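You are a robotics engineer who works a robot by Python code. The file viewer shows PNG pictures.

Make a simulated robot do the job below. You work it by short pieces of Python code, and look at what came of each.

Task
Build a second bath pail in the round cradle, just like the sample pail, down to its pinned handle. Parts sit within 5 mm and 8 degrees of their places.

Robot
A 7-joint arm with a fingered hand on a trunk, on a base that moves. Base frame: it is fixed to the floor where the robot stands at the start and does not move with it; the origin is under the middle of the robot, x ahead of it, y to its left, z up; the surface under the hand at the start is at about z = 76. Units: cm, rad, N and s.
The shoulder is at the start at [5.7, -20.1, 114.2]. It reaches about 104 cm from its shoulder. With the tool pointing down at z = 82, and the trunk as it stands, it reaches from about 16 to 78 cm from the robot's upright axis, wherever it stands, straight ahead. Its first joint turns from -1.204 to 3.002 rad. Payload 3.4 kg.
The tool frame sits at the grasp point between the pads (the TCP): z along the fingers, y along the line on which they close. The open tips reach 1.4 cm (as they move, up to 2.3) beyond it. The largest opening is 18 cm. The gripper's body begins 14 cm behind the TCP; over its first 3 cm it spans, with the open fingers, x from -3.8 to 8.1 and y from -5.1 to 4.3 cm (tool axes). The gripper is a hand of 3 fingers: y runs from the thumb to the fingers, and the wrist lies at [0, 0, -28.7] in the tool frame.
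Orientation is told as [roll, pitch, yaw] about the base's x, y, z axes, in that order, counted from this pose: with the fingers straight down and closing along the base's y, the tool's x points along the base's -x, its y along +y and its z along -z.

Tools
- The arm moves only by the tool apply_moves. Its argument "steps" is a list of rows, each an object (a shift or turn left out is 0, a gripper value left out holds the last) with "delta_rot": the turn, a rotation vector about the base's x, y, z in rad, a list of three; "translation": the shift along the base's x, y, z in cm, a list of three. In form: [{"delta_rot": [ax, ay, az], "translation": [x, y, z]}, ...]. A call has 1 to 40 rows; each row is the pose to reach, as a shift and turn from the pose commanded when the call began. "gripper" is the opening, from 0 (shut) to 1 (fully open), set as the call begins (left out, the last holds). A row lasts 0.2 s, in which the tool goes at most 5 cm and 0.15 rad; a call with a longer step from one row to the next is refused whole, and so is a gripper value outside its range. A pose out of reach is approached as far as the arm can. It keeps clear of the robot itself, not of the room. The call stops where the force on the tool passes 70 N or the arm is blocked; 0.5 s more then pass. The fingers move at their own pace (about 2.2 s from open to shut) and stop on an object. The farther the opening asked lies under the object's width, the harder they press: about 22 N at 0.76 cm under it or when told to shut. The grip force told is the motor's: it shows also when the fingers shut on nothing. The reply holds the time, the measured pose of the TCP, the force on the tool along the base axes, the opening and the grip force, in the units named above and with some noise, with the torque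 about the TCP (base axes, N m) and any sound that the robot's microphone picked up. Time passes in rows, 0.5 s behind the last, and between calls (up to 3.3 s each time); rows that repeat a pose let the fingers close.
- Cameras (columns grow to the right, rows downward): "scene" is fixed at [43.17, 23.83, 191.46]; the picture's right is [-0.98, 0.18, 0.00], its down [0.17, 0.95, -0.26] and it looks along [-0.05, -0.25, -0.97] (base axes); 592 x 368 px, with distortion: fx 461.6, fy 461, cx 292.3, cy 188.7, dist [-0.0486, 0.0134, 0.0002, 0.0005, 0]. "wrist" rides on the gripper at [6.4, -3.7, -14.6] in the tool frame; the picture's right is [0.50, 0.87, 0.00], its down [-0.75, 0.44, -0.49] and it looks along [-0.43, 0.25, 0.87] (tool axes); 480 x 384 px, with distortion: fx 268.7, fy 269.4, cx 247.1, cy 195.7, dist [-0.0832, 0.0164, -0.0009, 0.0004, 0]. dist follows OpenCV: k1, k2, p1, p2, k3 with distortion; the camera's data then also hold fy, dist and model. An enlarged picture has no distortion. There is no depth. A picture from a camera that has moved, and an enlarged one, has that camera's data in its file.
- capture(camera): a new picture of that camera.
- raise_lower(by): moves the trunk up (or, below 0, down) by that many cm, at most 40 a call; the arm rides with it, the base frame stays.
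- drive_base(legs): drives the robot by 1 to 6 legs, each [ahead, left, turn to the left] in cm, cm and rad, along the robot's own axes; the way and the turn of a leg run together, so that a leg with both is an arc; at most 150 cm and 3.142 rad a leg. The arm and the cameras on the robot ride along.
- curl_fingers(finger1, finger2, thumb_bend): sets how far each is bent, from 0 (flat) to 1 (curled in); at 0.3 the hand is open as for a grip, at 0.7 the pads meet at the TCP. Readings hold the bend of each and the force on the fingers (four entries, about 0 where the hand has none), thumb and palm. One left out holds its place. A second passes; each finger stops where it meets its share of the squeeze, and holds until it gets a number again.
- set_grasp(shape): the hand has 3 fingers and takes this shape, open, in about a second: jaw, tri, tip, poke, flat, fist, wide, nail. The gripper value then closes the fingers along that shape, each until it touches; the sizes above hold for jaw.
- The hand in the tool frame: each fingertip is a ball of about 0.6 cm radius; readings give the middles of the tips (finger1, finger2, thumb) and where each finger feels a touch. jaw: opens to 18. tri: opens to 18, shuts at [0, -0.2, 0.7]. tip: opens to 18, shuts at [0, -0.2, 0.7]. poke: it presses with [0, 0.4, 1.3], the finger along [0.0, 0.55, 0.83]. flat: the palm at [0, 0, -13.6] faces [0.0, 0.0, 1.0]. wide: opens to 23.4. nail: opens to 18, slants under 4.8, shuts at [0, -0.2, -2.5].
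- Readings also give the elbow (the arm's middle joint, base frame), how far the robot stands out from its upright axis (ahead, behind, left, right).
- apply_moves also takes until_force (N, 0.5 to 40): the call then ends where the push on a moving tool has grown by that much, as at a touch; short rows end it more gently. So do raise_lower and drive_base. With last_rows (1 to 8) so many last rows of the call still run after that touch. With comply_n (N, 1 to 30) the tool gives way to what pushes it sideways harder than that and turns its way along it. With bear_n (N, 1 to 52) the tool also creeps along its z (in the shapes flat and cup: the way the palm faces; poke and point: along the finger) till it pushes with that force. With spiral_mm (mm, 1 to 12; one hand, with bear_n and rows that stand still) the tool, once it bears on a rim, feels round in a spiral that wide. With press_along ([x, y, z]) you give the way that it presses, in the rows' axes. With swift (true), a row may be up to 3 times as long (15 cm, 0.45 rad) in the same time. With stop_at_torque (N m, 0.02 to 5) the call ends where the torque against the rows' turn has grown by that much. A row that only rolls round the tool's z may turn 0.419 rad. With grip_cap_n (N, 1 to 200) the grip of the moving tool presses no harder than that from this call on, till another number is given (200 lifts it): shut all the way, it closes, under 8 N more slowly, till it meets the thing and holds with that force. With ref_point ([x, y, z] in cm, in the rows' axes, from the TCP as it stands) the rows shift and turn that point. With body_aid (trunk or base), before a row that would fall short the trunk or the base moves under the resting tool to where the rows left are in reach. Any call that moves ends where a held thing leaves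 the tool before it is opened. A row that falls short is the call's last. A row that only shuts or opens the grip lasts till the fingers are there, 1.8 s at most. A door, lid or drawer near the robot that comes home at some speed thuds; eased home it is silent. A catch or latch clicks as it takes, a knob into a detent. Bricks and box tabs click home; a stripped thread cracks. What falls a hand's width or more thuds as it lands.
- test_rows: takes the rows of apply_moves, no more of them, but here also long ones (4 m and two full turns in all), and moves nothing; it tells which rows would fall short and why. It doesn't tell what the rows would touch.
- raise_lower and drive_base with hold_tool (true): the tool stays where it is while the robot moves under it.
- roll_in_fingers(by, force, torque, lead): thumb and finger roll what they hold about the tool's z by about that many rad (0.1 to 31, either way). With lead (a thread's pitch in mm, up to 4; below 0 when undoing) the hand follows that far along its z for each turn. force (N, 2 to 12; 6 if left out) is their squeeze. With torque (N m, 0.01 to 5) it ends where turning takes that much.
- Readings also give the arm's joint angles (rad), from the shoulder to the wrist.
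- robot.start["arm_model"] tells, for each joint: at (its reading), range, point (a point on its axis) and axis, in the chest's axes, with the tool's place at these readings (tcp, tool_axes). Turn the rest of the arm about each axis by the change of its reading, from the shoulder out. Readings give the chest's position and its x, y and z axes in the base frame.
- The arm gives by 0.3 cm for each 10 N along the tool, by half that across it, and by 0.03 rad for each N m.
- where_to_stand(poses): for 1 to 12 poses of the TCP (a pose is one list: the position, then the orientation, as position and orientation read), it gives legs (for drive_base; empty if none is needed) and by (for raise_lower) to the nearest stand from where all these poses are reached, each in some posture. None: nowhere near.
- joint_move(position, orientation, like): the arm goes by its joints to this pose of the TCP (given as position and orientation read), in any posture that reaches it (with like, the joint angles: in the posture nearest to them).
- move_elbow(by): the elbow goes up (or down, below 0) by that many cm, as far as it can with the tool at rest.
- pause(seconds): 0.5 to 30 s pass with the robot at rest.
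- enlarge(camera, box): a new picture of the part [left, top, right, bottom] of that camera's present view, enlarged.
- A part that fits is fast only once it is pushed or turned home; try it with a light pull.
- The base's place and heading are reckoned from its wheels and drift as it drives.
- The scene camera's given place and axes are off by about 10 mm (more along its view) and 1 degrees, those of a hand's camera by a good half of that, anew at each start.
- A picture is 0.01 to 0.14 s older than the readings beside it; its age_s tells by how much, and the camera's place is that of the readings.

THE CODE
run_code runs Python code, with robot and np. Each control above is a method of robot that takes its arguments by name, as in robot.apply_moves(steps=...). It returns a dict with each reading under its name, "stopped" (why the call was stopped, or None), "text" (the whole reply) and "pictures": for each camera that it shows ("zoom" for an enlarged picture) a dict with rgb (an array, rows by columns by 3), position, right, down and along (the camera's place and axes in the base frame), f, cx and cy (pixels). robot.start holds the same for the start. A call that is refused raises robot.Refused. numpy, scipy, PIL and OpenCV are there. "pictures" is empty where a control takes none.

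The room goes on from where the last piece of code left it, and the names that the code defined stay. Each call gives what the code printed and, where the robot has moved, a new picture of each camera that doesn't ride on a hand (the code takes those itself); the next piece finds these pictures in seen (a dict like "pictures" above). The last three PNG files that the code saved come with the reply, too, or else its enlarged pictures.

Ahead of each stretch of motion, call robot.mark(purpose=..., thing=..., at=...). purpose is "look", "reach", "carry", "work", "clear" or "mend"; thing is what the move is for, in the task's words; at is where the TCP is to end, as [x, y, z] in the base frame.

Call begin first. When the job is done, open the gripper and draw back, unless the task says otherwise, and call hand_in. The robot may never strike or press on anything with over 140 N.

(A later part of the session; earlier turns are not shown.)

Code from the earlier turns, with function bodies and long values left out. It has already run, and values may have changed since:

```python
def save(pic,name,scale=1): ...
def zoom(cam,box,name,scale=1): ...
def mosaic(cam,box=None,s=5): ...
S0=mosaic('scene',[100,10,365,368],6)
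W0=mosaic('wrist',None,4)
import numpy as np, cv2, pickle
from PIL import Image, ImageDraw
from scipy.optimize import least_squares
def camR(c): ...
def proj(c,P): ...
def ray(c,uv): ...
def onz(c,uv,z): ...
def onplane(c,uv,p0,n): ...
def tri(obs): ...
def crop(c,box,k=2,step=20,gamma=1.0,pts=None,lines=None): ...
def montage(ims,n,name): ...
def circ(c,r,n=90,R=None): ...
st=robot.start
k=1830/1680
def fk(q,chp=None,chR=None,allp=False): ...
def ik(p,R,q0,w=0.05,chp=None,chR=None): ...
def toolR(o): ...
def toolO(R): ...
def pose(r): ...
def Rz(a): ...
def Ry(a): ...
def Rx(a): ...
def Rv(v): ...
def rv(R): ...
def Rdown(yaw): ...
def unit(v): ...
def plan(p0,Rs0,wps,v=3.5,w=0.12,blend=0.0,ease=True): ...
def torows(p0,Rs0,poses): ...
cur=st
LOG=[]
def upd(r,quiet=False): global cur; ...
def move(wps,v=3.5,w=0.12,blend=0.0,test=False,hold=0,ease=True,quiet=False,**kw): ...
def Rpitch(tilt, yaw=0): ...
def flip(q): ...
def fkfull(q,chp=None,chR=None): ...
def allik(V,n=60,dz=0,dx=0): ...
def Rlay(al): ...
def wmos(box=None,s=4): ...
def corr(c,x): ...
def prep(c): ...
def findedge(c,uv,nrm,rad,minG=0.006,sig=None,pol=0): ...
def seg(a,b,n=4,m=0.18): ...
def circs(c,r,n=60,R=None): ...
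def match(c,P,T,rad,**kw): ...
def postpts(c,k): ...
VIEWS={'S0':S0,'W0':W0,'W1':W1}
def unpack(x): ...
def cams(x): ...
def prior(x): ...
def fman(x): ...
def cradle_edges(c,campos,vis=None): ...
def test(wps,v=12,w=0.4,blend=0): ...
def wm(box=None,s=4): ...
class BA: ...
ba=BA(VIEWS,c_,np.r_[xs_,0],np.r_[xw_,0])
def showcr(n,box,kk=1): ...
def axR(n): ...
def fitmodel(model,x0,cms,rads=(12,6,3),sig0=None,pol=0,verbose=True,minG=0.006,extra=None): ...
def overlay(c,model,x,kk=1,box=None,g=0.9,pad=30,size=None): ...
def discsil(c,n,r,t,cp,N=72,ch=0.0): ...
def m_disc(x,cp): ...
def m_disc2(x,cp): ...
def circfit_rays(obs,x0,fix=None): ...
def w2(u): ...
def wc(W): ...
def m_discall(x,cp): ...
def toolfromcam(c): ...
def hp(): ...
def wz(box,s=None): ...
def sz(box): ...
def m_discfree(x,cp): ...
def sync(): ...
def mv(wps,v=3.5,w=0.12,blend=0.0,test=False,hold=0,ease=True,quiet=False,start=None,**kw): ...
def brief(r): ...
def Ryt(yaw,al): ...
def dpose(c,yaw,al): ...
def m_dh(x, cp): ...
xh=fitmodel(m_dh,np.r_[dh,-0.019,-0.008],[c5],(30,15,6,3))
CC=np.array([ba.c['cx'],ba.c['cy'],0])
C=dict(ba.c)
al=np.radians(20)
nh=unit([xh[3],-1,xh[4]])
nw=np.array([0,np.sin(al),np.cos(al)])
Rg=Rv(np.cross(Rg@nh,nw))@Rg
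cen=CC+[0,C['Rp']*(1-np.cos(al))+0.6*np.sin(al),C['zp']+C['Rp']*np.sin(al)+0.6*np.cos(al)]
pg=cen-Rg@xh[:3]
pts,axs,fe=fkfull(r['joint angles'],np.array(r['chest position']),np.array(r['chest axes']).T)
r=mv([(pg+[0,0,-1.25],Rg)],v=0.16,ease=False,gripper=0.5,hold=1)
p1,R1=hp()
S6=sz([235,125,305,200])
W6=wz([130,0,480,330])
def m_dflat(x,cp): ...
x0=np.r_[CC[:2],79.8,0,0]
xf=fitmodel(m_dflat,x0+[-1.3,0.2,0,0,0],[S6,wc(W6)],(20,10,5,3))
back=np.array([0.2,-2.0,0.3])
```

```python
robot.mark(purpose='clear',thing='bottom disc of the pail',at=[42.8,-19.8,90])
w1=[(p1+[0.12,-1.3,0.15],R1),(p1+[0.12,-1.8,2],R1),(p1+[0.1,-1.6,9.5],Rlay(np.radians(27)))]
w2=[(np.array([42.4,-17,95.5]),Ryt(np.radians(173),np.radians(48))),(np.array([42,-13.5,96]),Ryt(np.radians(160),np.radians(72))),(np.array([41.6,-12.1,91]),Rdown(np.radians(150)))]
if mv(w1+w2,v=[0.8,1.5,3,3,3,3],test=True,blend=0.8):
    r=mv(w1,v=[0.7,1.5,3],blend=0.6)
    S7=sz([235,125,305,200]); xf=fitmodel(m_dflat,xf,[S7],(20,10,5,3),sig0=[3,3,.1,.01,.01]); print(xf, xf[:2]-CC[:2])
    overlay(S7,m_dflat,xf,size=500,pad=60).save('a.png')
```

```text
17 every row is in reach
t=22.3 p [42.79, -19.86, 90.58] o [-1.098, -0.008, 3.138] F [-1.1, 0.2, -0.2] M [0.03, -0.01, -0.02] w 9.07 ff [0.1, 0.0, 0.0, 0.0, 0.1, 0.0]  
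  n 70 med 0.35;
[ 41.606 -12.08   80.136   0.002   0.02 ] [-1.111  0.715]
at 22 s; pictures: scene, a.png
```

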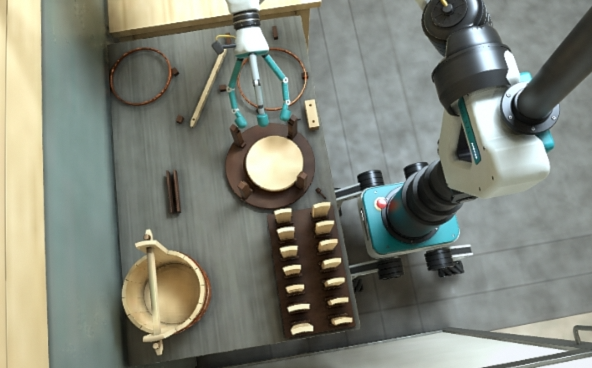

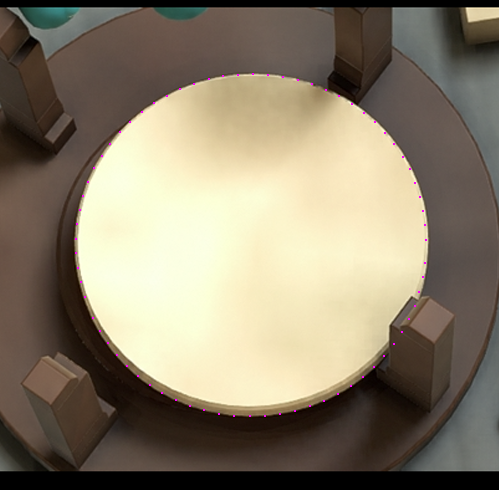

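```python
robot.mark(purpose='reach',thing='bottom disc of the pail',at=[41.6,-12.1,80.5])
r=mv(w2,v=3,blend=1,gripper=0.9); print(r['fingertips'],r['joint angles'])
W7=wm(None,4); W7['tool']=toolfromcam(W7); print(W7['tool'][0])
VIEWS['W7']=W7
def outdisc(P): return (np.linalg.norm(P[:,:2]-CC[:2],axis=1)>8.5)&~((P[:,2]<80.5)&(np.linalg.norm(P[:,:2]-CC[:2],axis=1)<10))
W7['mask']=outdisc
ba.run((6,3))
def m_dflat2(x,cp): return discsil(x[:3],np.array([0,0,1.]),x[3],1.175,cp)
xf=fitmodel(m_dflat2,[41.6,-12.1,79.8,7.0],[corr(dict(robot.enlarge(camera='scene',box=[235,125,305,200])['pictures']['zoom']),ba.xs)][:0]+[S7,ba.cam('W7')],(20,10,5,3),sig0=[3,3,.02,.3]); print(xf)
overlay(ba.cam('W7'),m_dflat2,xf,box=[0,0,2080,1696],kk=.5).save('a.png')
```

```text
t=25.2 p [41.89, -12.35, 91.15] o [-0.003, 0.001, 2.621] F [0.4, -0.4, 0.7] M [-0.02, -0.02, 0.01] w 16.34 ff [0.0, 0.0, 0.0, 0.0, 0.0, 0.1]  
[[7.58, 4.33, 0.79], [-7.61, 4.21, 0.68], [0.03, -8.75, 0.67]] [1.655, 0.831, -1.454, 2.07, -1.536, 1.669, 0.187]
[ 41.879 -12.099  91.069]
S0 464 med 0.38 
W0 468 med 0.31 [0.    0.    0.001 0.024 0.015 0.003]
W1 398 med 0.4 [-0.    -0.    -0.001 -0.004 -0.015  0.015]
W2 264 med 0.53 [ 0.    -0.     0.    -0.007 -0.022 -0.   ]
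W5 309 med 0.62 [-0.     0.     0.    -0.009 -0.001 -0.024]
W7 132 med 0.83 [-0.     0.    -0.    -0.006  0.024  0.004]
hole [ 60.569 -28.413  77.61 ] [-0.2  0.   0.  -0.3  0.1  0.3  0.1 -0.1]
rackT [45.582 -0.128 76.669] [ 0.   0.  -0.3 -0.4 -0.5  0.3 -0.   0.4]
rackB [45.602 -0.123 76.032] [-0.3 -0.5 -0.1 -0.  -0.2  0.5]
earA [72.16   5.508 97.424] [ 0.2 -0.1 -0.5 -0.3  0.5  0.2 -0.3  0. ]
st1 [43.627  1.827 88.86 ] [-0.4 -0.5  1.1  1.3  1.2  0.4  0.2 -1.8]
{'cx': 42.727, 'cy': -12.797, 'phi': 0.778, 'Rb': 11.438, 'zb': 77.307, 'Rr': 6.73, 'zr': 77.902, 'Rp': 3.784, 'zp': 79.21, 'hw': 0.691, 'r1': 8.205, 'z1': 78.81, 'r2': 8.632, 'r3': 8.806, 'z2': 80.165, 'z3': 86.257, 'r4': 9.284, 'r5': 9.643, 'z4': 87.665, 'r6': 10.846}
sd [0.024 0.024 0.001 0.019 0.047] xs [-0.005 -0.008 -0.007  0.626  0.055  2.215 -0.   ] xw [ 0.005  0.006 -0.004 -0.197  0.178 -0.311  0.   ] [0.001 0.001 0.001 0.028 0.028 0.057 0.001] cost 103.76816409663066
  n 51 med 1.58;  n 72 med 0.12;
[ 41.802 -12.044  79.807   7.054]
at 25 s; pictures: scene, a.png
```

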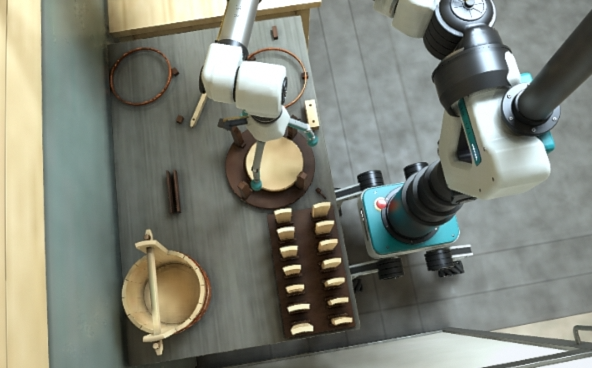

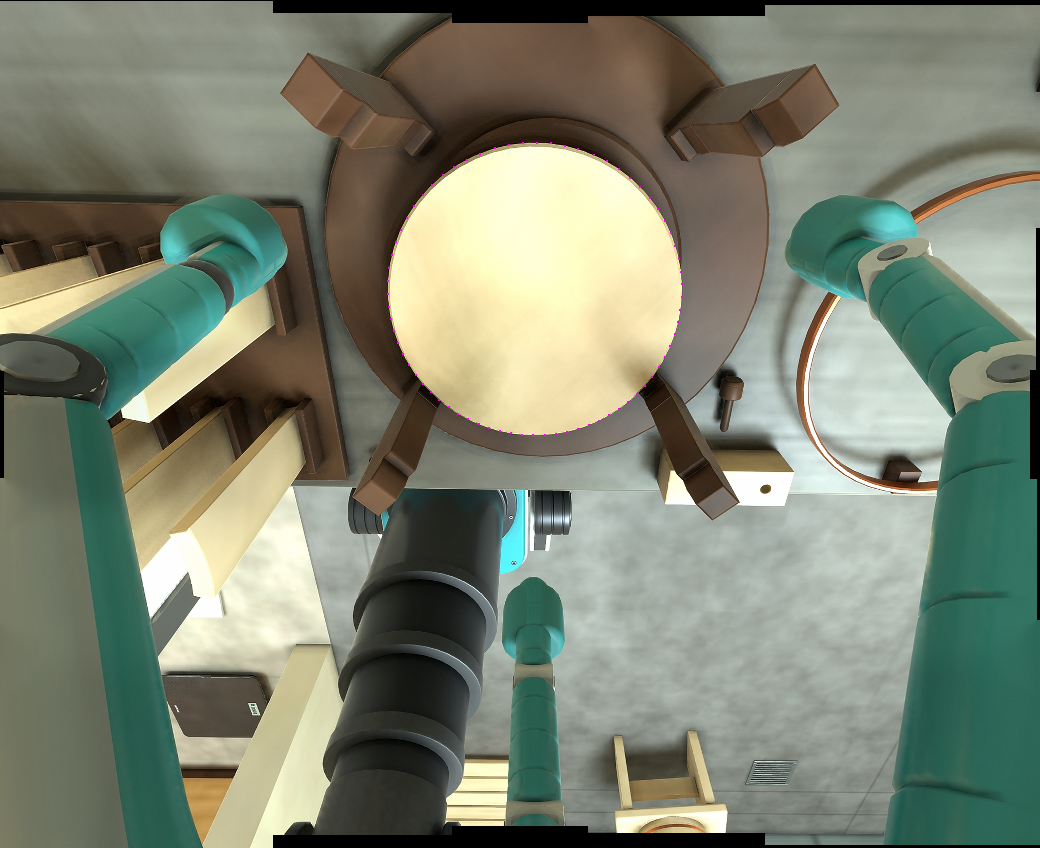

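```python
def crshift(c,mask=None,rads=(8,4,3),full=False):
    def m(x,cp):
        P,T,V=cradle_edges(ba.c,cp)
        if mask is not None: V=V&mask(P)
        return P+np.r_[x[:2],x[2] if full else 0],T,V
    return fitmodel(m,[0,0,0],[c],rads,sig0=[3,3,3])
print('S7',crshift(S7,outdisc)); print('S0',crshift(ba.cam('S0'),outdisc)); print('W7',crshift(ba.cam('W7'),outdisc,full=True))
print(S7['position'],ba.cam('S0')['position'],cur['robot x, y, heading'])
print(fitmodel(m_dflat2,[41.6,-12.1,79.8,7.0],[S7],(10,5,3),sig0=[3,3,.02,.3]))
print(fitmodel(m_dflat2,[41.6,-12.1,79.8,7.0],[ba.cam('W7')],(15,5,3),sig0=[3,3,.02,.3]))
montage([overlay(ba.cam('W7'),m_dflat2,xf,box=[950,220,1200,340],kk=3),overlay(ba.cam('W7'),m_dflat2,xf,box=[950,800,1200,920],kk=3)],2,'a.png')
```

```text
n 209 med 0.47;
S7 [-0.016 -0.018  0.   ]
  n 262 med 0.49;
S0 [ 0.001 -0.006  0.   ]
  n 244 med 0.7;
W7 [ 0.178  0.139 -0.009]
[ 42.476  23.441 189.341] [ 42.462  23.43  189.306] [0.24, -0.11, 0.004]
  n 70 med 0.23;
[ 41.579 -12.196  79.8     7.066]
  n 72 med 0.14;
[ 41.8   -12.043  79.8     7.056]
at 25 s; pictures: a.png
```

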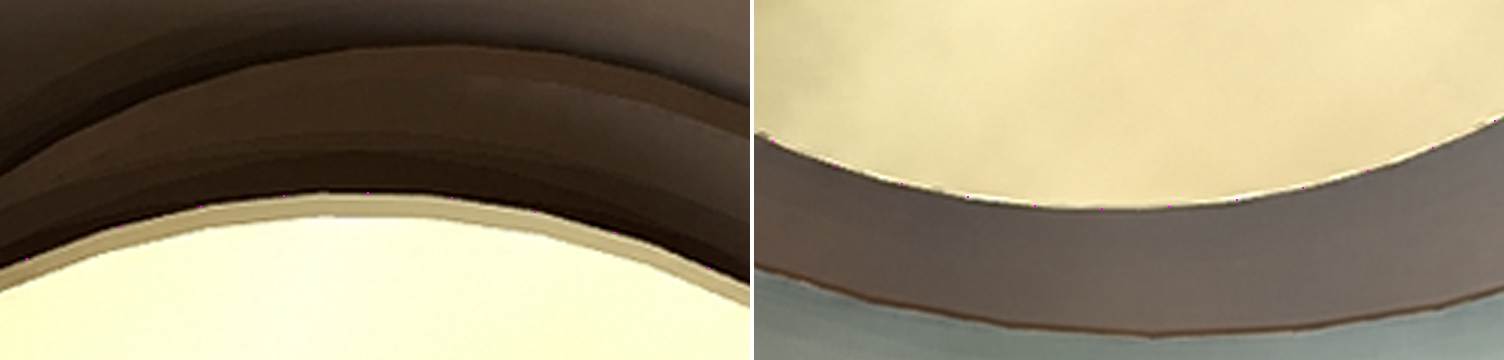

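```python
ba.run((20,10,5,3))
print('W7',crshift(ba.cam('W7'),outdisc,full=True))
import copy
bb=copy.copy(ba); bb.dv=dict(ba.dv); bb.tp=dict(ba.tp); bb.sp=(0.002,0.12); bb.run((6,3))
for n in bb.wn:
    W=VIEWS[n]; tcp=W.get('tcp',pose(st)); print(n,'cam-tool minus reading',toolfromcam(W)[0]-tcp[0],(toolfromcam(W)[0]-tcp[0])@tcp[1],'view corr',camR(W)@bb.dv[n][3:],camR(W)@bb.dv[n][:3])
```

```text
S0 463 med 0.41 
W0 468 med 0.31 [ 0.001  0.001  0.001  0.034 -0.008  0.009]
W1 398 med 0.37 [-0.    -0.001 -0.001 -0.013 -0.022  0.029]
W2 265 med 0.52 [ 0.    -0.001  0.    -0.034 -0.012 -0.004]
W5 311 med 0.61 [ 0.     0.     0.     0.006 -0.032 -0.051]
W7 246 med 0.56 [-0.001 -0.     0.     0.005  0.075  0.016]
hole [ 60.543 -28.279  77.554] [-0.2 -0.1  0.  -0.4  0.1  0.4  0.  -0.2]
rackT [45.596 -0.095 76.599] [ 0.   0.1 -0.3 -0.4 -0.5  0.2 -0.   0.4]
rackB [45.617 -0.089 75.963] [-0.4 -0.5 -0.  -0.  -0.2  0.5]
earA [72.077  5.531 97.293] [ 0.3 -0.1 -0.4 -0.3  0.5  0.1 -0.4  0.1]
st1 [43.644  1.85  88.753] [-0.5 -0.5  1.   1.1  1.2  0.4  0.1 -1.7]
{'cx': 42.755, 'cy': -12.723, 'phi': 0.778, 'Rb': 11.399, 'zb': 77.224, 'Rr': 6.708, 'zr': 77.829, 'Rp': 3.772, 'zp': 79.133, 'hw': 0.693, 'r1': 8.179, 'z1': 78.732, 'r2': 8.606, 'r3': 8.779, 'z2': 80.077, 'z3': 86.156, 'r4': 9.263, 'r5': 9.606, 'z4': 87.559, 'r6': 10.814}
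sd [0.023 0.024 0.001 0.019 0.047] xs [-0.006 -0.009 -0.007  0.625  0.094  2.645  0.   ] xw [ 0.005  0.006 -0.004 -0.137  0.174 -0.118  0.001] [0.001 0.001 0.001 0.027 0.027 0.054 0.001] cost 114.84045471654571
  n 246 med 0.55;
W7 [ 0.004  0.001 -0.007]
S0 465 med 0.38 
W0 468 med 0.3 [ 0.001  0.001  0.001  0.052  0.032 -0.002]
W1 400 med 0.32 [-0.001 -0.001 -0.002 -0.002 -0.043  0.012]
W2 264 med 0.52 [ 0.    -0.001 -0.    -0.079 -0.039 -0.014]
W5 310 med 0.57 [ 0.     0.001  0.     0.001 -0.03  -0.05 ]
W7 247 med 0.53 [-0.    -0.     0.001  0.013  0.096  0.041]
hole [ 60.58  -28.332  77.488] [-0.2 -0.1  0.1 -0.2  0.1  0.1  0.  -0.1]
rackT [45.593 -0.038 76.531] [ 0.1  0.1 -0.3 -0.4 -0.5  0.2  0.   0.4]
rackB [45.613 -0.031 75.891] [-0.3 -0.5 -0.1 -0.  -0.2  0.5]
earA [72.178  5.597 97.295] [ 0.2 -0.  -0.2 -0.1  0.2 -0.2 -0.3  0.1]
st1 [43.638  1.914 88.729] [-0.4 -0.5  1.1  1.   0.9  0.7  0.3 -1.8]
{'cx': 42.738, 'cy': -12.712, 'phi': 0.778, 'Rb': 11.442, 'zb': 77.16, 'Rr': 6.732, 'zr': 77.767, 'Rp': 3.785, 'zp': 79.076, 'hw': 0.696, 'r1': 8.209, 'z1': 78.68, 'r2': 8.63, 'r3': 8.81, 'z2': 80.024, 'z3': 86.129, 'r4': 9.29, 'r5': 9.634, 'z4': 87.535, 'r6': 10.85}
sd [0.074 0.075 0.002 0.052 0.15 ] xs [-0.006 -0.008 -0.007  0.647  0.159  2.288 -0.   ] xw [ 0.005  0.006 -0.003 -0.157  0.18  -0.159 -0.   ] [0.001 0.001 0.002 0.07  0.075 0.163 0.001] cost 100.49307030254272
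W0 cam-tool minus reading [ 0.02   0.155 -0.008] [-0.02   0.155  0.008] view corr [-0.003  0.058  0.018] [ 0.     0.001 -0.   ]
W1 cam-tool minus reading [-0.113  0.223  0.027] [-0.08   0.236 -0.027] view corr [-0.006 -0.031 -0.031] [ 0.    -0.002  0.001]
W2 cam-tool minus reading [-0.098  0.174  0.057] [-0.174  0.098 -0.057] view corr [ 0.089  0.004 -0.007] [-0.    -0.001 -0.   ]
W5 cam-tool minus reading [-0.16   0.197 -0.036] [-0.163 -0.032  0.195] view corr [ 0.044 -0.02   0.032] [-0.001 -0.001 -0.001]
W7 cam-tool minus reading [-0.011  0.251 -0.081] [-0.134 -0.212  0.082] view corr [-0.104 -0.013  0.011] [-0.     0.    -0.001]
at 25 s; pictures: none, as the robot has not moved
```

```python
C=dict(ba.c); CC=np.array([C['cx'],C['cy'],0]); cS=ba.cam('S0')
dpos=CC+[-1.115,0.615,0]
off=camR(W7)@ba.dv['W7'][3:]; print(off)
G=(dpos+[0,0,80.45]-off*[1,1,0],Rdown(np.radians(150)))
r=mv([G],v=2.5,blend=0)
print(hp()[0]-G[0])
r=upd(robot.apply_moves(steps=[{}],gripper=0.7,grip_cap_n=6)); print(r['fingertips'])
```

```text
[-0.073 -0.005  0.023]
t=26.8 p [41.63, -12.24, 80.51] o [0.001, -0.001, 2.623] F [-0.4, 0.4, 0.8] M [0.04, -0.01, 0.01] w 16.34 ff [0.0, 0.1, 0.0, 0.0, 0.0, 0.0]  
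[-0.019 -0.087  0.022]
t=28.1 p [41.62, -12.23, 80.51] o [0.001, -0.001, 2.623] F [0.27, 0.14, 0.04] M [0.03, -0.02, 0.0] w 13.66 ff [4.9, 5.2, 0.0, 0.1, 5.4, 0.0]  
    touch [[6.15, 3.6, 0.81], [-5.99, 3.61, 0.8], [-0.01, -6.85, 0.71]]
[[6.66, 3.77, 0.76], [-6.36, 3.8, 0.74], [0.01, -7.31, 0.65]]
at 28 s; pictures: scene
```

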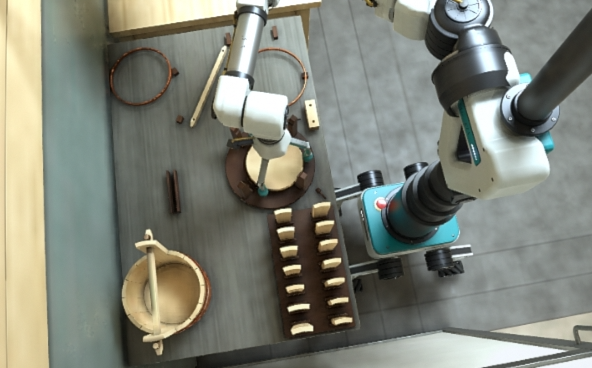

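```python
def regcam(c,mask=None,rads=(16,8,4,3),verbose=False,sig=(0.0015,0.15)):
    """register a (hand-eye corrected) wrist view to the cradle"""
    x=np.zeros(6); prep(c)
    for rad in rads:
        cc=corr(c,x); P,T,V=cradle_edges(C,cc['position']); e,nr,ok=match(cc,P,T,rad); ok&=V
        if mask is not None: ok&=mask(P)
        def f(y):
            r_=((proj(corr(c,y),P[ok])-e[ok])*nr[ok]).sum(1)
            return np.r_[r_/(1+(r_/max(1.2,rad/4))**2)**.45/2,y[:3]/sig[0],y[3:]/sig[1]]
        x=least_squares(f,x).x
    cc=corr(c,x); r_=((proj(cc,P[ok])-e[ok])*nr[ok]).sum(1)
    cc['dpos']=camR(c)@x[3:]
    if verbose: print('reg n',ok.sum(),'med',np.median(np.abs(r_)).round(2),'shift',cc['dpos'],x[:3])
    return cc
def disc_now(x0,show=True):
    S=corr(mosaic('scene',[225,115,315,210],6),ba.xs); sh=crshift(S,outdisc)
    a=fitmodel(m_dflat2,np.r_[x0[:2],79.73,7.06],[S],(12,5,3),sig0=[3,3,.01,.01]); print('scene',a[:2]-CC[:2]-sh[:2])
    W=wm(None,3); c=regcam(wc(W),outdisc,verbose=True)
    b=fitmodel(m_dflat2,a,[c],(12,5,3),sig0=[3,3,.01,.03]); print('wrist',b[:2]-CC[:2],b[3])
    if show: montage([overlay(S,m_dflat2,a,size=500,pad=60),overlay(c,m_dflat2,b,size=500,pad=150)],2,'a.png')
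    return a[:2]-CC[:2]-sh[:2],b[:2]-CC[:2]
a,b=disc_now(dpos,False)
d=-(a+b)/2; p,R=hp()
robot.mark(purpose='carry',thing='bottom disc of the pail',at=[float(v) for v in p+np.r_[d,0]])
r=mv([(p+np.r_[d+0.08*unit(d),0],R)],v=0.4)
print(hp()[0]-p)
a,b=disc_now(CC)
```

```text
n 248 med 0.62;
  n 53 med 0.25;
scene [-1.172  0.517]
reg n 199 med 0.52 shift [-0.127  0.091 -0.045] [-0.  0.  0.]
  n 68 med 0.17;
wrist [-1.108  0.524] 7.011935078610577
t=29.6 p [43.05, -12.89, 80.47] o [0.003, -0.002, 2.623] F [-0.7, -0.2, 0.2] M [-0.05, 0.02, 0.02] w 13.65 ff [4.8, 5.4, 0.0, 0.0, 5.4, 0.0]  
    touch [[6.22, 3.58, 0.8], [-6.04, 3.57, 0.67], [-0.07, -6.88, 0.59]]
[ 1.168 -0.519  0.021]
  n 246 med 0.63;
  n 54 med 0.29;
scene [ 0.063 -0.085]
reg n 210 med 0.51 shift [-0.067  0.008 -0.079] [ 0.     0.    -0.001]
  n 68 med 0.13;
wrist [ 0.119 -0.078] 7.009523908929758
at 30 s; pictures: scene, a.png
```

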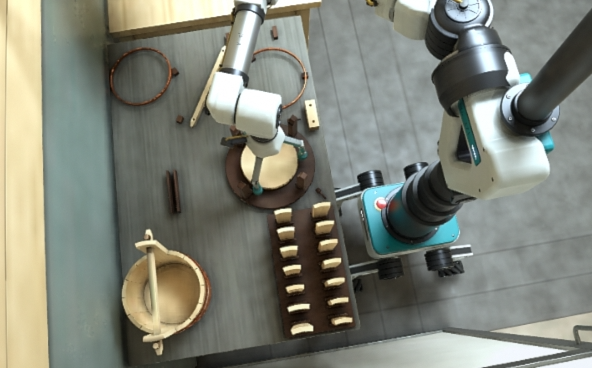

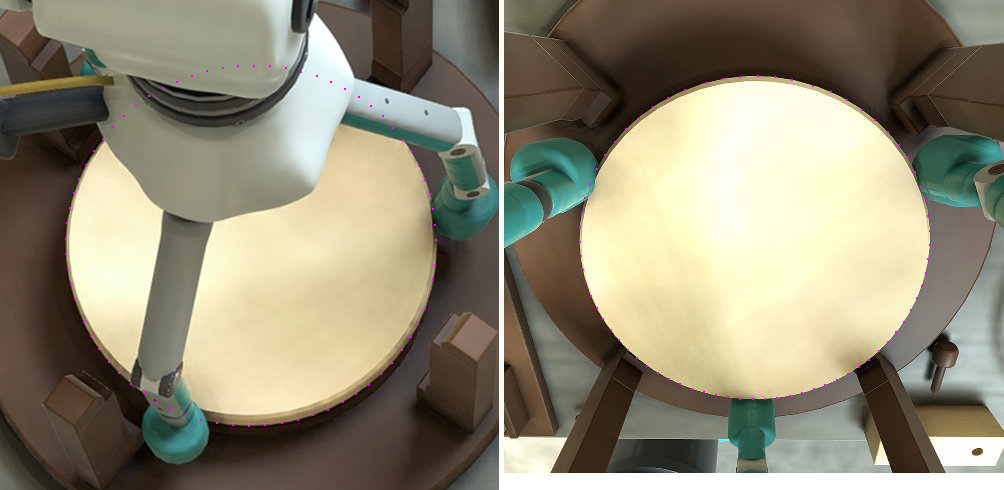

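```python
def m_hoop(x,cp,N=90):
    # x: cx,cy,zc,Rmid,half thickness,half height,tx,ty ; silhouettes of a rounded band
    R=axR([x[6],x[7],1]); a,T=circs(x[:3],x[3],N,R); er=(a-x[:3])/x[3]; ez=R[:,2]
    v=cp-a; n=np.cross(T,v); n/=np.linalg.norm(n,axis=1,keepdims=True)
    nr=(n*er).sum(1); nz=n@ez; pw=3.
    q=pw/(pw-1); den=((np.abs(nr)*x[4])**q+(np.abs(nz)*x[5])**q)**(1/pw)
    o=er*(np.sign(nr)*x[4]*(np.abs(nr)*x[4])**(q-1)/den)[:,None]+ez*(np.sign(nz)*x[5]*(np.abs(nz)*x[5])**(q-1)/den)[:,None]
    return np.vstack([a+o,a-o]),np.vstack([T,T]),np.ones(2*N,bool)
cS=ba.cam('S0'); cW0=ba.cam('W0'); cW7=ba.cam('W7')
def guess(c,uv,z):
    P=onz(c,np.array(uv,float),z)[:,:2]; r=least_squares(lambda x:np.linalg.norm(P-x[:2],axis=1)-x[2],np.r_[P.mean(0),8]); return r.x
g=guess(cS,np.array([(160,490),(350,314),(492,440),(310,626),(215,365),(445,570)])*k,76.4); print(g)
xs_h=fitmodel(m_hoop,[g[0],g[1],76.4,g[2],.25,.4,0,0],[cS,cW0],(8,5,3,3),sig0=[2,2,1,1,.2,.2,.05,.05]); print('small',xs_h)
g=guess(cS,np.array([(871,500),(1060,319),(1242,480),(1150,632),(925,375),(920,612)])*k,78.2); print(g)
xl_h=fitmodel(m_hoop,[g[0],g[1],78.2,g[2],.25,.4,0,0],[cS,cW0,cW7],(16,8,5,3),sig0=[2,2,1,1,.2,.2,.05,.05]); print('large',xl_h)
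montage([overlay(cS,m_hoop,xs_h,size=520),overlay(cW0,m_hoop,xs_h,size=520),overlay(cW7,m_hoop,xl_h,size=520,box=[1560,300,2080,1020])],3,'a.png')
```

```text
[ 73.587 -44.028   8.289]
  n 172 med 0.78;  n 128 med 0.89;
small [ 73.582 -43.892  76.481   8.401   0.175   0.256   0.061  -0.01 ]
[ 38.626 -35.91    8.935]
  n 163 med 0.38;  n 57 med 0.36;  n 77 med 0.4;
large [ 38.58  -36.226  77.557   8.987   0.2     0.241   0.001   0.   ]
at 30 s; pictures: a.png
```

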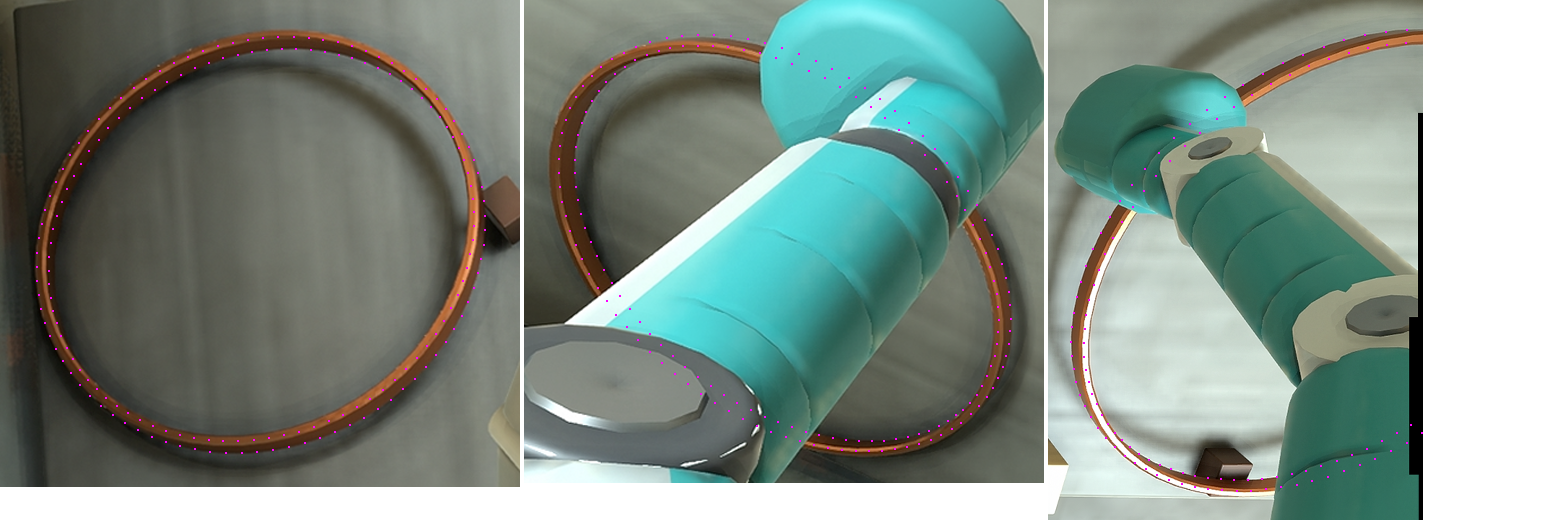

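```python
montage([crop(S0,[140,300,620,720],1.7,40,.75),crop(W0,[40,390,520,820],1.66,40,.75)],2,'a.png')
```

```text
at 30 s; pictures: a.png
```

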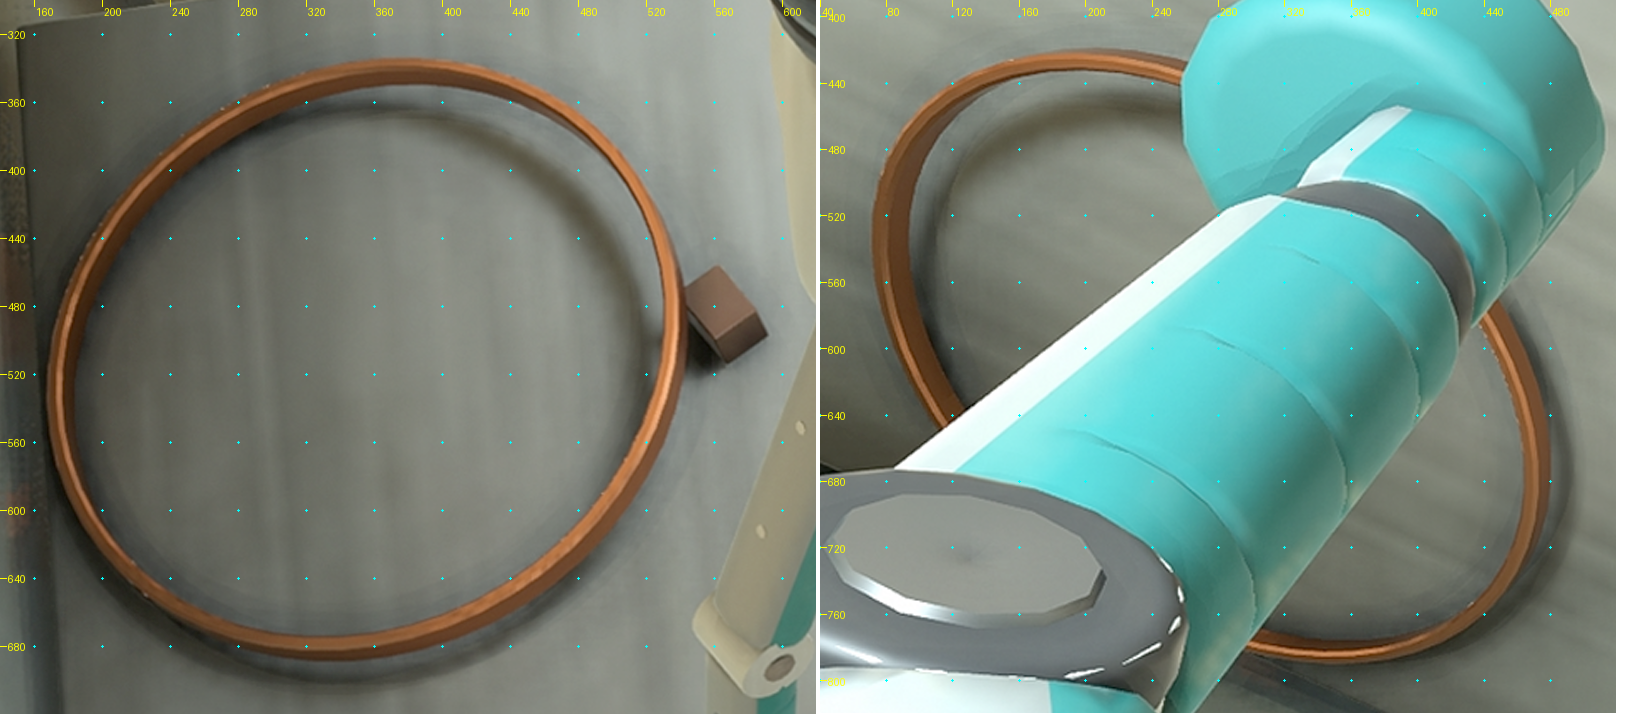

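```python
def copper(c):
    a=cv2.GaussianBlur(c['rgb'].astype(np.float32),(0,0),0.7)+4
    m=np.clip((np.log(a[...,0]/a[...,1])-0.08)/0.35,0,1)
    teal=((a[...,1]-a[...,0]>25)&(a[...,2]-a[...,0]>25))
    d=dict(c); g=np.repeat((0.2+0.7*m)[...,None],3,-1).astype(np.float32); g[teal]=[0.2,0.9,0.9]; d['g']=cv2.GaussianBlur(g,(0,0),0.8); return d
def hooppts(c,x,rad=25):
    # centre line and width from the copper mask
    R=axR([x[6],x[7],1]); a,T=circs(x[:3],x[3],120,R); uv=proj(c,a); t=proj(c,a+.01*T)-uv; t/=np.linalg.norm(t,axis=1,keepdims=True); n=np.stack([-t[:,1],t[:,0]],-1)
    s=np.arange(-rad,rad+.1,.5); X=(uv[:,None]+s[None,:,None]*n[:,None]).astype(np.float32)
    g=cv2.remap(c['g'],X[...,0],X[...,1],cv2.INTER_LINEAR,borderValue=0); m=np.clip((g[...,0]-.2)/.7,0,1); m=np.clip((m-.25)/.5,0,1)
    ok=(m[:,:3].max(1)<.1)&(m[:,-3:].max(1)<.1)&(m.sum(1)>6)&((g[...,1]-g[...,0]).max(1)<.2)&(g.min((1,2))>.1)&((np.abs(np.diff(m,axis=1)).sum(1))<2.4)
    mid=(m*s).sum(1)/np.maximum(m.sum(1),1e-6); return uv+mid[:,None]*n,n,m.sum(1)*.5,ok
def fithoop(cs,x0,sig=[2,2,2,1,.2,.2,.2,.2],rad=28):
    x=np.array(x0,float); cs=[copper(c) for c in cs]
    for it in range(3):
        M=[hooppts(c,x,rad if np.isscalar(rad) else rad[i]) for i,c in enumerate(cs)]
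        def f(y,rep=False):
            res=[]
            for c,(e,n,w,ok) in zip(cs,M):
                P=m_hoop(y,c['position'],120)[0]; U=proj(c,P); a,b=U[:120],U[120:]
                r1=(((a+b)/2-e)*n).sum(1)[ok]; r2=(np.abs(((a-b)*n).sum(1))-w)[ok]
                res+=[r1/(1+r1**2)**.4,.5*r2/(1+r2**2)**.4]
                if rep: print(' n',ok.sum(),np.median(np.abs(r1)).round(2),np.median(np.abs(r2)).round(2),end=';')
            return np.concatenate(res+[(y-x0)/np.array(sig)])
        x=least_squares(f,x,x_scale='jac').x
    f(x,True); print(); return x
xs_h=fithoop([cS,cW0],[73.58,-43.9,76.5,8.3,.25,.4,0,0]); print(xs_h)
xl_h=fithoop([cS,cW0,cW7],xl_h); print(xl_h)
print('wall',onz(cS,np.array([(138,290),(259,2086),(1213,133),(1546,1866)])*k,75.96))
montage([overlay(cS,m_hoop,xs_h,size=520),overlay(cW0,m_hoop,xs_h,size=520)],3,'a.png')
```

```text
n 114 0.41 0.51; n 78 0.34 0.42;
[ 73.417 -43.629  77.141   8.339   0.19    0.503   0.089  -0.005]
 n 80 0.44 0.93; n 34 0.64 0.31; n 36 0.42 6.46;
[ 38.55  -36.29   77.576   9.015   0.185   0.461  -0.026   0.008]
wall [[ 82.234 -55.765  75.96 ]
 [ 82.872  29.884  75.96 ]
 [ 27.539 -55.359  75.96 ]
 [ 28.147  30.27   75.96 ]]
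at 30 s; pictures: a.png
```

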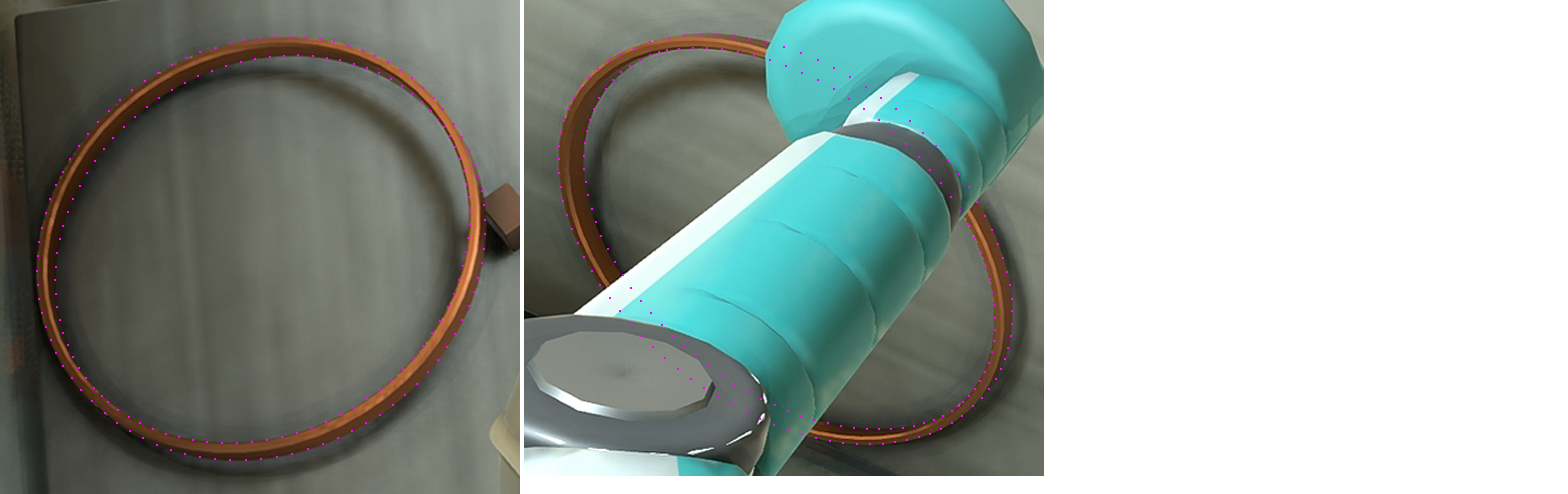

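```python
B=onz(cS,np.array([(543,467.6),(563,456),(584,483.5),(564.7,496)]),77.16); d=B[:,:2]-xs_h[:2]; print(B,np.degrees(np.arctan2(d[:,1],d[:,0])),np.linalg.norm(d,axis=1))
p,R=hp()
r=mv([(p+[-0.09,0.08,0],R)],v=0.4,quiet=True)
robot.mark(purpose='clear',thing='bottom disc of the pail',at=[42.7,-12.7,91])
r=upd(robot.apply_moves(steps=[{}],gripper=0.88))
def Rtilt(n,yaw): # tool z against the normal n
    n=unit(n); return Rv(np.cross([0,0,1.],n)*np.arccos(n[2])/max(np.linalg.norm(n[:2]),1e-9))@Rdown(yaw)
nH=unit([0.083,-0.005,1])
p,R=hp()
for yw in (130,170,50,10):
    Rh=Rtilt(nH,np.radians(yw)); ph=xs_h[:3]+nH*0.85
    print(yw,test([(p+[0,0,11],R),(ph+nH*10,Rh),(ph,Rh)]))
a,b=disc_now(CC,False)
```

```text
[[ 64.925 -44.196  77.16 ]
 [ 63.98  -44.618  77.16 ]
 [ 63.194 -43.093  77.16 ]
 [ 64.111 -42.625  77.16 ]] [-176.179 -174.018  177.     173.841] [ 8.511  9.489 10.237  9.36 ]
t=31.2 p [42.84, -12.81, 80.48] o [0.001, -0.002, 2.624] F [0.23, 0.09, 0.16] M [0.0, 0.03, 0.0] w 15.87 ff [0.1, 0.1, 0.0, 0.0, 0.0, 0.0]  
130 (6, 'would fall short: row 6 (row 6: joint 4 at its end (1 is at the shoulder); short by 9.9 cm and 0.0 rad; another posture of the arm reaches the last pose; with body_aid the robot looks for a place from which the rows are in reach)')
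170 (6, 'would fall short: row 6 (row 6: joint 4 at its end (1 is at the shoulder); short by 7.8 cm and 0.0 rad; another posture of the arm reaches the last pose; with body_aid the robot looks for a place from which the rows are in reach)')
50 (7, 'would fall short: row 6, 7 (row 6: joint 4 at its end (1 is at the shoulder); short by 1.0 cm and 0.035 rad; another posture of the arm reaches the last pose; with body_aid the robot looks for a place from which the rows are in reach)')
10 (8, 'would fall short: row 8 (row 8: joint 4, 5 at its end (1 is at the shoulder); short by 6.7 cm and 0.035 rad; another posture of the arm reaches the last pose; with body_aid the robot looks for a place from which the rows are in reach)')
  n 247 med 0.71;
  n 54 med 0.19;
scene [-0.044 -0.065]
reg n 206 med 0.66 shift [-0.037  0.097 -0.066] [ 0.001 -0.    -0.   ]
  n 72 med 0.17;
wrist [ 0.019 -0.053] 7.010047871550594
at 31 s; pictures: scene, 326_zoom.png, 327_zoom.png, 328_zoom.png
```

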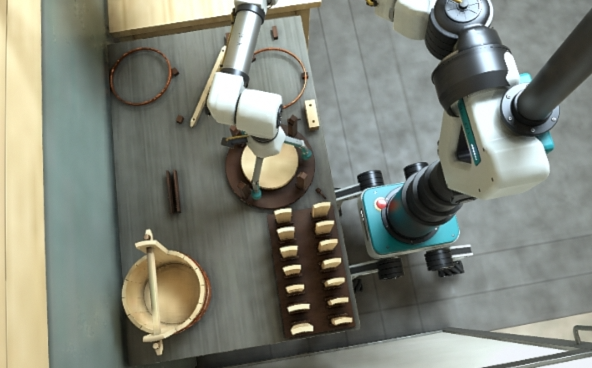

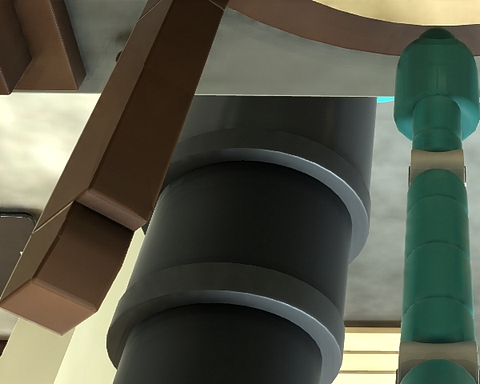

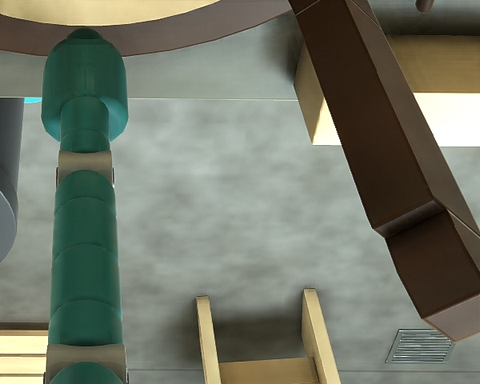

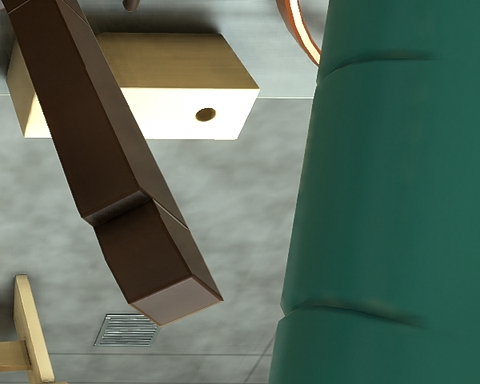

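```python
def dummy(): Image.new('RGB',(8,8)).save('z.png')
dummy()
SF=corr(mosaic('scene',[0,270,260,368],3),ba.xs)
crop(SF,[0,40,900,400],1.4,50,.7).save('a.png')
for tl in (0.0,0.05):
  for dz in (12,9,0.85):
    Rh=Rtilt([tl,0,1],np.radians(168)); ph=xs_h[:3]+[0,0,dz]
    print(tl,dz,test([(p+[0,0,11],R),(ph+[0,0,max(0,12-dz)],Rh),(ph,Rh)])[1][:120])
print(robot.where_to_stand(poses=[list(ph)+list(toolO(Rh))])['text'])
print([ (l['stands out'],l['position']) for l in LOG[:6]])
```

```text
0.0 12 every row is in reach
0.0 9 every row is in reach
0.0 0.85 every row is in reach
0.05 12 every row is in reach
0.05 9 every row is in reach
0.05 0.85 every row is in reach
legs: [[15.0, 0.0, 0.0]]
by: 0.0
[([67.3, 25.6, 23.9, 50.2], [56.99, -15.79, 107.11]), ([76.8, 25.6, 23.9, 41.5], [67.87, -10.98, 96.83]), ([76.1, 25.6, 23.9, 41.8], [67.52, -10.12, 89.01]), ([76.1, 25.6, 23.9, 41.8], [67.54, -10.13, 89.0]), ([76.3, 25.6, 23.9, 41.8], [67.42, -10.23, 93.07]), ([50.7, 25.6, 23.8, 65.6], [42.31, -18.17, 90.59])]
at 31 s; pictures: scene, z.png, a.png
```

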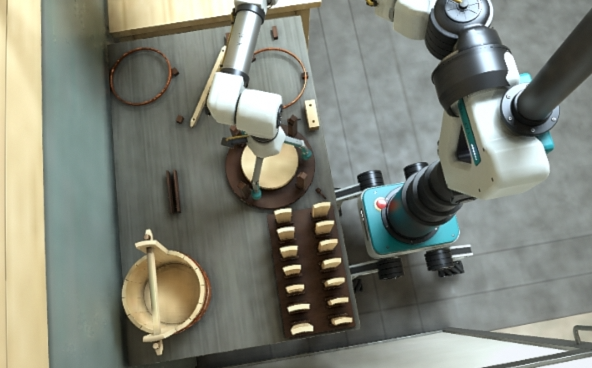

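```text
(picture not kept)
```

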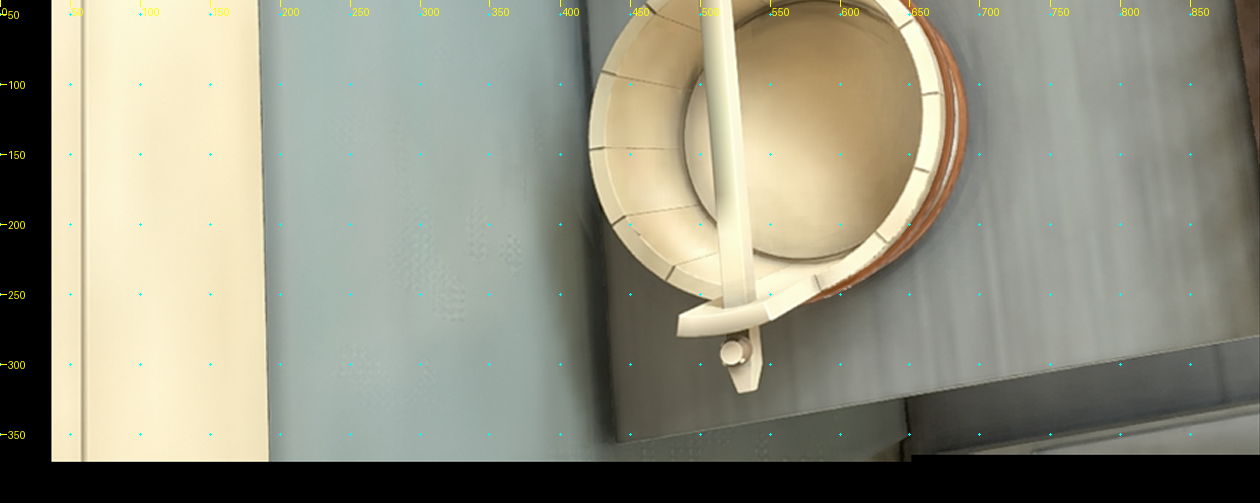

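```python
print('floor junction',onz(SF,np.array([(647,325),(649,355)]),0))
for xx in (78,80,82,83,84,86): print(xx,onplane(SF,np.array([(185,50.),(192,360),(59,50)]),[xx,0,0],np.array([1.,0,0])).round(1).tolist())
g=np.array([(u,1640.) for u in range(430,2000,150)]); print(onplane(cW0,g,[83.5,0,0],np.array([1.,0,0])).round(0).tolist())
chp=np.array(cur['chest position']); chR=np.array(cur['chest axes']).T; print(chp)
for dz,dx in((0,0),(-5,1.5),(-9,2.7)):
  for tl in(0.04,0.08):
    q=np.array(cur['joint angles'])
    for a,b in plan(p,R,[(p+[0,0,11],R),(xs_h[:3]+[0,0,10],Rtilt([tl,0,1],2.93)),(xs_h[:3]+[0,0,.85],Rtilt([tl,0,1],2.93))]): q,e=ik(a,b,q,chp=chp+[dx,0,dz],chR=chR)
    pts,axs,fe=fkfull(q,chp+[dx,0,dz],chR); print(dz,tl,q.round(2),round(e,2),'elbow',pts[3].round(0),'fe',fe.round(1),'wrist',pts[5].round(1))
dummy()
```

```text
floor junction [[83.56  34.955  0.   ]
 [83.727 38.603  0.   ]]
78 [[78.0, 11.2, 120.9], [78.0, 25.5, 121.2], [78.0, 12.1, 130.9]]
80 [[80.0, 10.5, 117.1], [80.0, 25.6, 117.4], [80.0, 11.4, 127.6]]
82 [[82.0, 9.8, 113.3], [82.0, 25.8, 113.6], [82.0, 10.8, 124.3]]
83 [[83.0, 9.5, 111.4], [83.0, 25.8, 111.7], [83.0, 10.5, 122.7]]
84 [[84.0, 9.1, 109.5], [84.0, 25.9, 109.8], [84.0, 10.2, 121.1]]
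86 [[86.0, 8.4, 105.7], [86.0, 26.0, 106.0], [86.0, 9.5, 117.8]]
[[84.0, -19.0, 108.0], [84.0, -14.0, 107.0], [84.0, -10.0, 106.0], [84.0, -4.0, 105.0], [84.0, 2.0, 104.0], [84.0, 9.0, 102.0], [84.0, 17.0, 100.0], [84.0, 26.0, 98.0], [84.0, 38.0, 95.0], [84.0, 52.0, 92.0], [84.0, 70.0, 88.0]]
[  3.42  -0.46 116.52]
0 0.04 [ 1.52  0.48 -1.49  0.13 -1.62  1.48 -1.7 ] 0.0 elbow [ 40. -35. 111.] fe [ 72.3 -49.9 106.8] wrist [ 74.6 -43.6 106.7]
0 0.08 [ 1.47  0.42 -0.23  0.12 -2.86  1.56 -1.75] 0.54 elbow [ 40. -35. 112.] fe [ 72.5 -49.5 106.9] wrist [ 75.  -43.4 106.7]
-5 0.04 [ 1.58  0.64 -1.49  0.47 -1.64  1.56 -1.54] 0.0 elbow [ 39. -41. 109.] fe [ 73.4 -50.2 106.7] wrist [ 74.6 -43.6 106.7]
-5 0.08 [ 1.59  0.57 -1.5   0.32 -1.64  1.59 -1.61] 0.0 elbow [ 41. -38. 109.] fe [ 74.1 -50.1 106.8] wrist [ 75.7 -43.6 106.6]
-9 0.04 [ 1.63  0.71 -1.48  0.59 -1.65  1.62 -1.48] 0.0 elbow [ 39. -43. 106.] fe [ 73.8 -50.2 106.7] wrist [ 74.6 -43.6 106.7]
-9 0.08 [ 1.64  0.66 -1.49  0.49 -1.65  1.66 -1.53] 0.0 elbow [ 40. -41. 107.] fe [ 74.6 -50.2 106.7] wrist [ 75.7 -43.6 106.6]
at 31 s; pictures: z.png
```

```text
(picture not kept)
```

```python
p,R=hp()
robot.mark(purpose='reach',thing='small hoop of the pail',at=[73.4,-43.6,78])
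Rh=Rtilt([0.05,0,1],np.radians(168))
r=mv([(p+[0,0,11.5],R),(np.array([56,-27,92.5]),Rdown(np.radians(160))),(np.array([67,-39,91.]),Rdown(np.radians(168)))],v=[2.8,4,4],blend=1.0,gripper=1.0)
r=upd(robot.raise_lower(by=-7)); print(r['chest position'],r['joint angles'],r['stands out'])
r=mv([(np.r_[xs_h[:2],82.3],Rh)],v=2.5); print(r['joint angles'],r['stands out'],r['fingertips'])
W8=wm(None,3); W8['tool']=toolfromcam(W8); c8=wc(W8)
x8=fithoop([c8],xs_h,sig=[2,2,.1,.02,.05,.05,.05,.05],rad=45); print(x8,W8['tool'][0])
overlay(c8,m_hoop,x8,box=[0,0,1560,1272],kk=.6).save('a.png')
```

```text
t=34.8 p [67.09, -38.99, 90.93] o [0.005, -0.001, 2.932] F [0.0, -0.2, -0.6] M [-0.08, -0.02, -0.01] w 18.0 ff [0.1, 0.0, 0.0, 0.1, 0.0, 0.0]  
t=36.8 p [67.28, -38.99, 83.95] o [0.004, 0.004, 2.932] F [0.3, -1.0, -0.2] M [-0.02, -0.03, 0.0] w 18.0 ff [0.0, 0.0, 0.0, 0.0, 0.1, 0.0]  
[6.04, -0.66, 109.78] [1.641, 0.925, -1.253, 1.159, -1.738, 1.744, -1.152] [76.5, 25.6, 23.9, 57.2]
t=39.1 p [73.48, -43.86, 82.43] o [0.012, -0.044, 2.932] F [0.0, 0.2, 1.5] M [-0.01, 0.03, 0.0] w 18.0 ff [0.1, 0.1, 0.0, 0.1, 0.1, 0.0]  
[1.702, 0.705, -1.288, 0.614, -1.812, 1.717, -1.473] [83.7, 25.6, 23.9, 54.5] [[8.33, 4.81, 0.72], [-8.42, 4.76, 0.65], [-0.04, -9.74, 0.66]]
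 n 119 0.37 0.96;
[ 73.37  -43.638  77.242   8.349   0.222   0.454   0.068  -0.001] [ 73.416 -43.543  82.402]
at 40 s; pictures: scene, a.png
```

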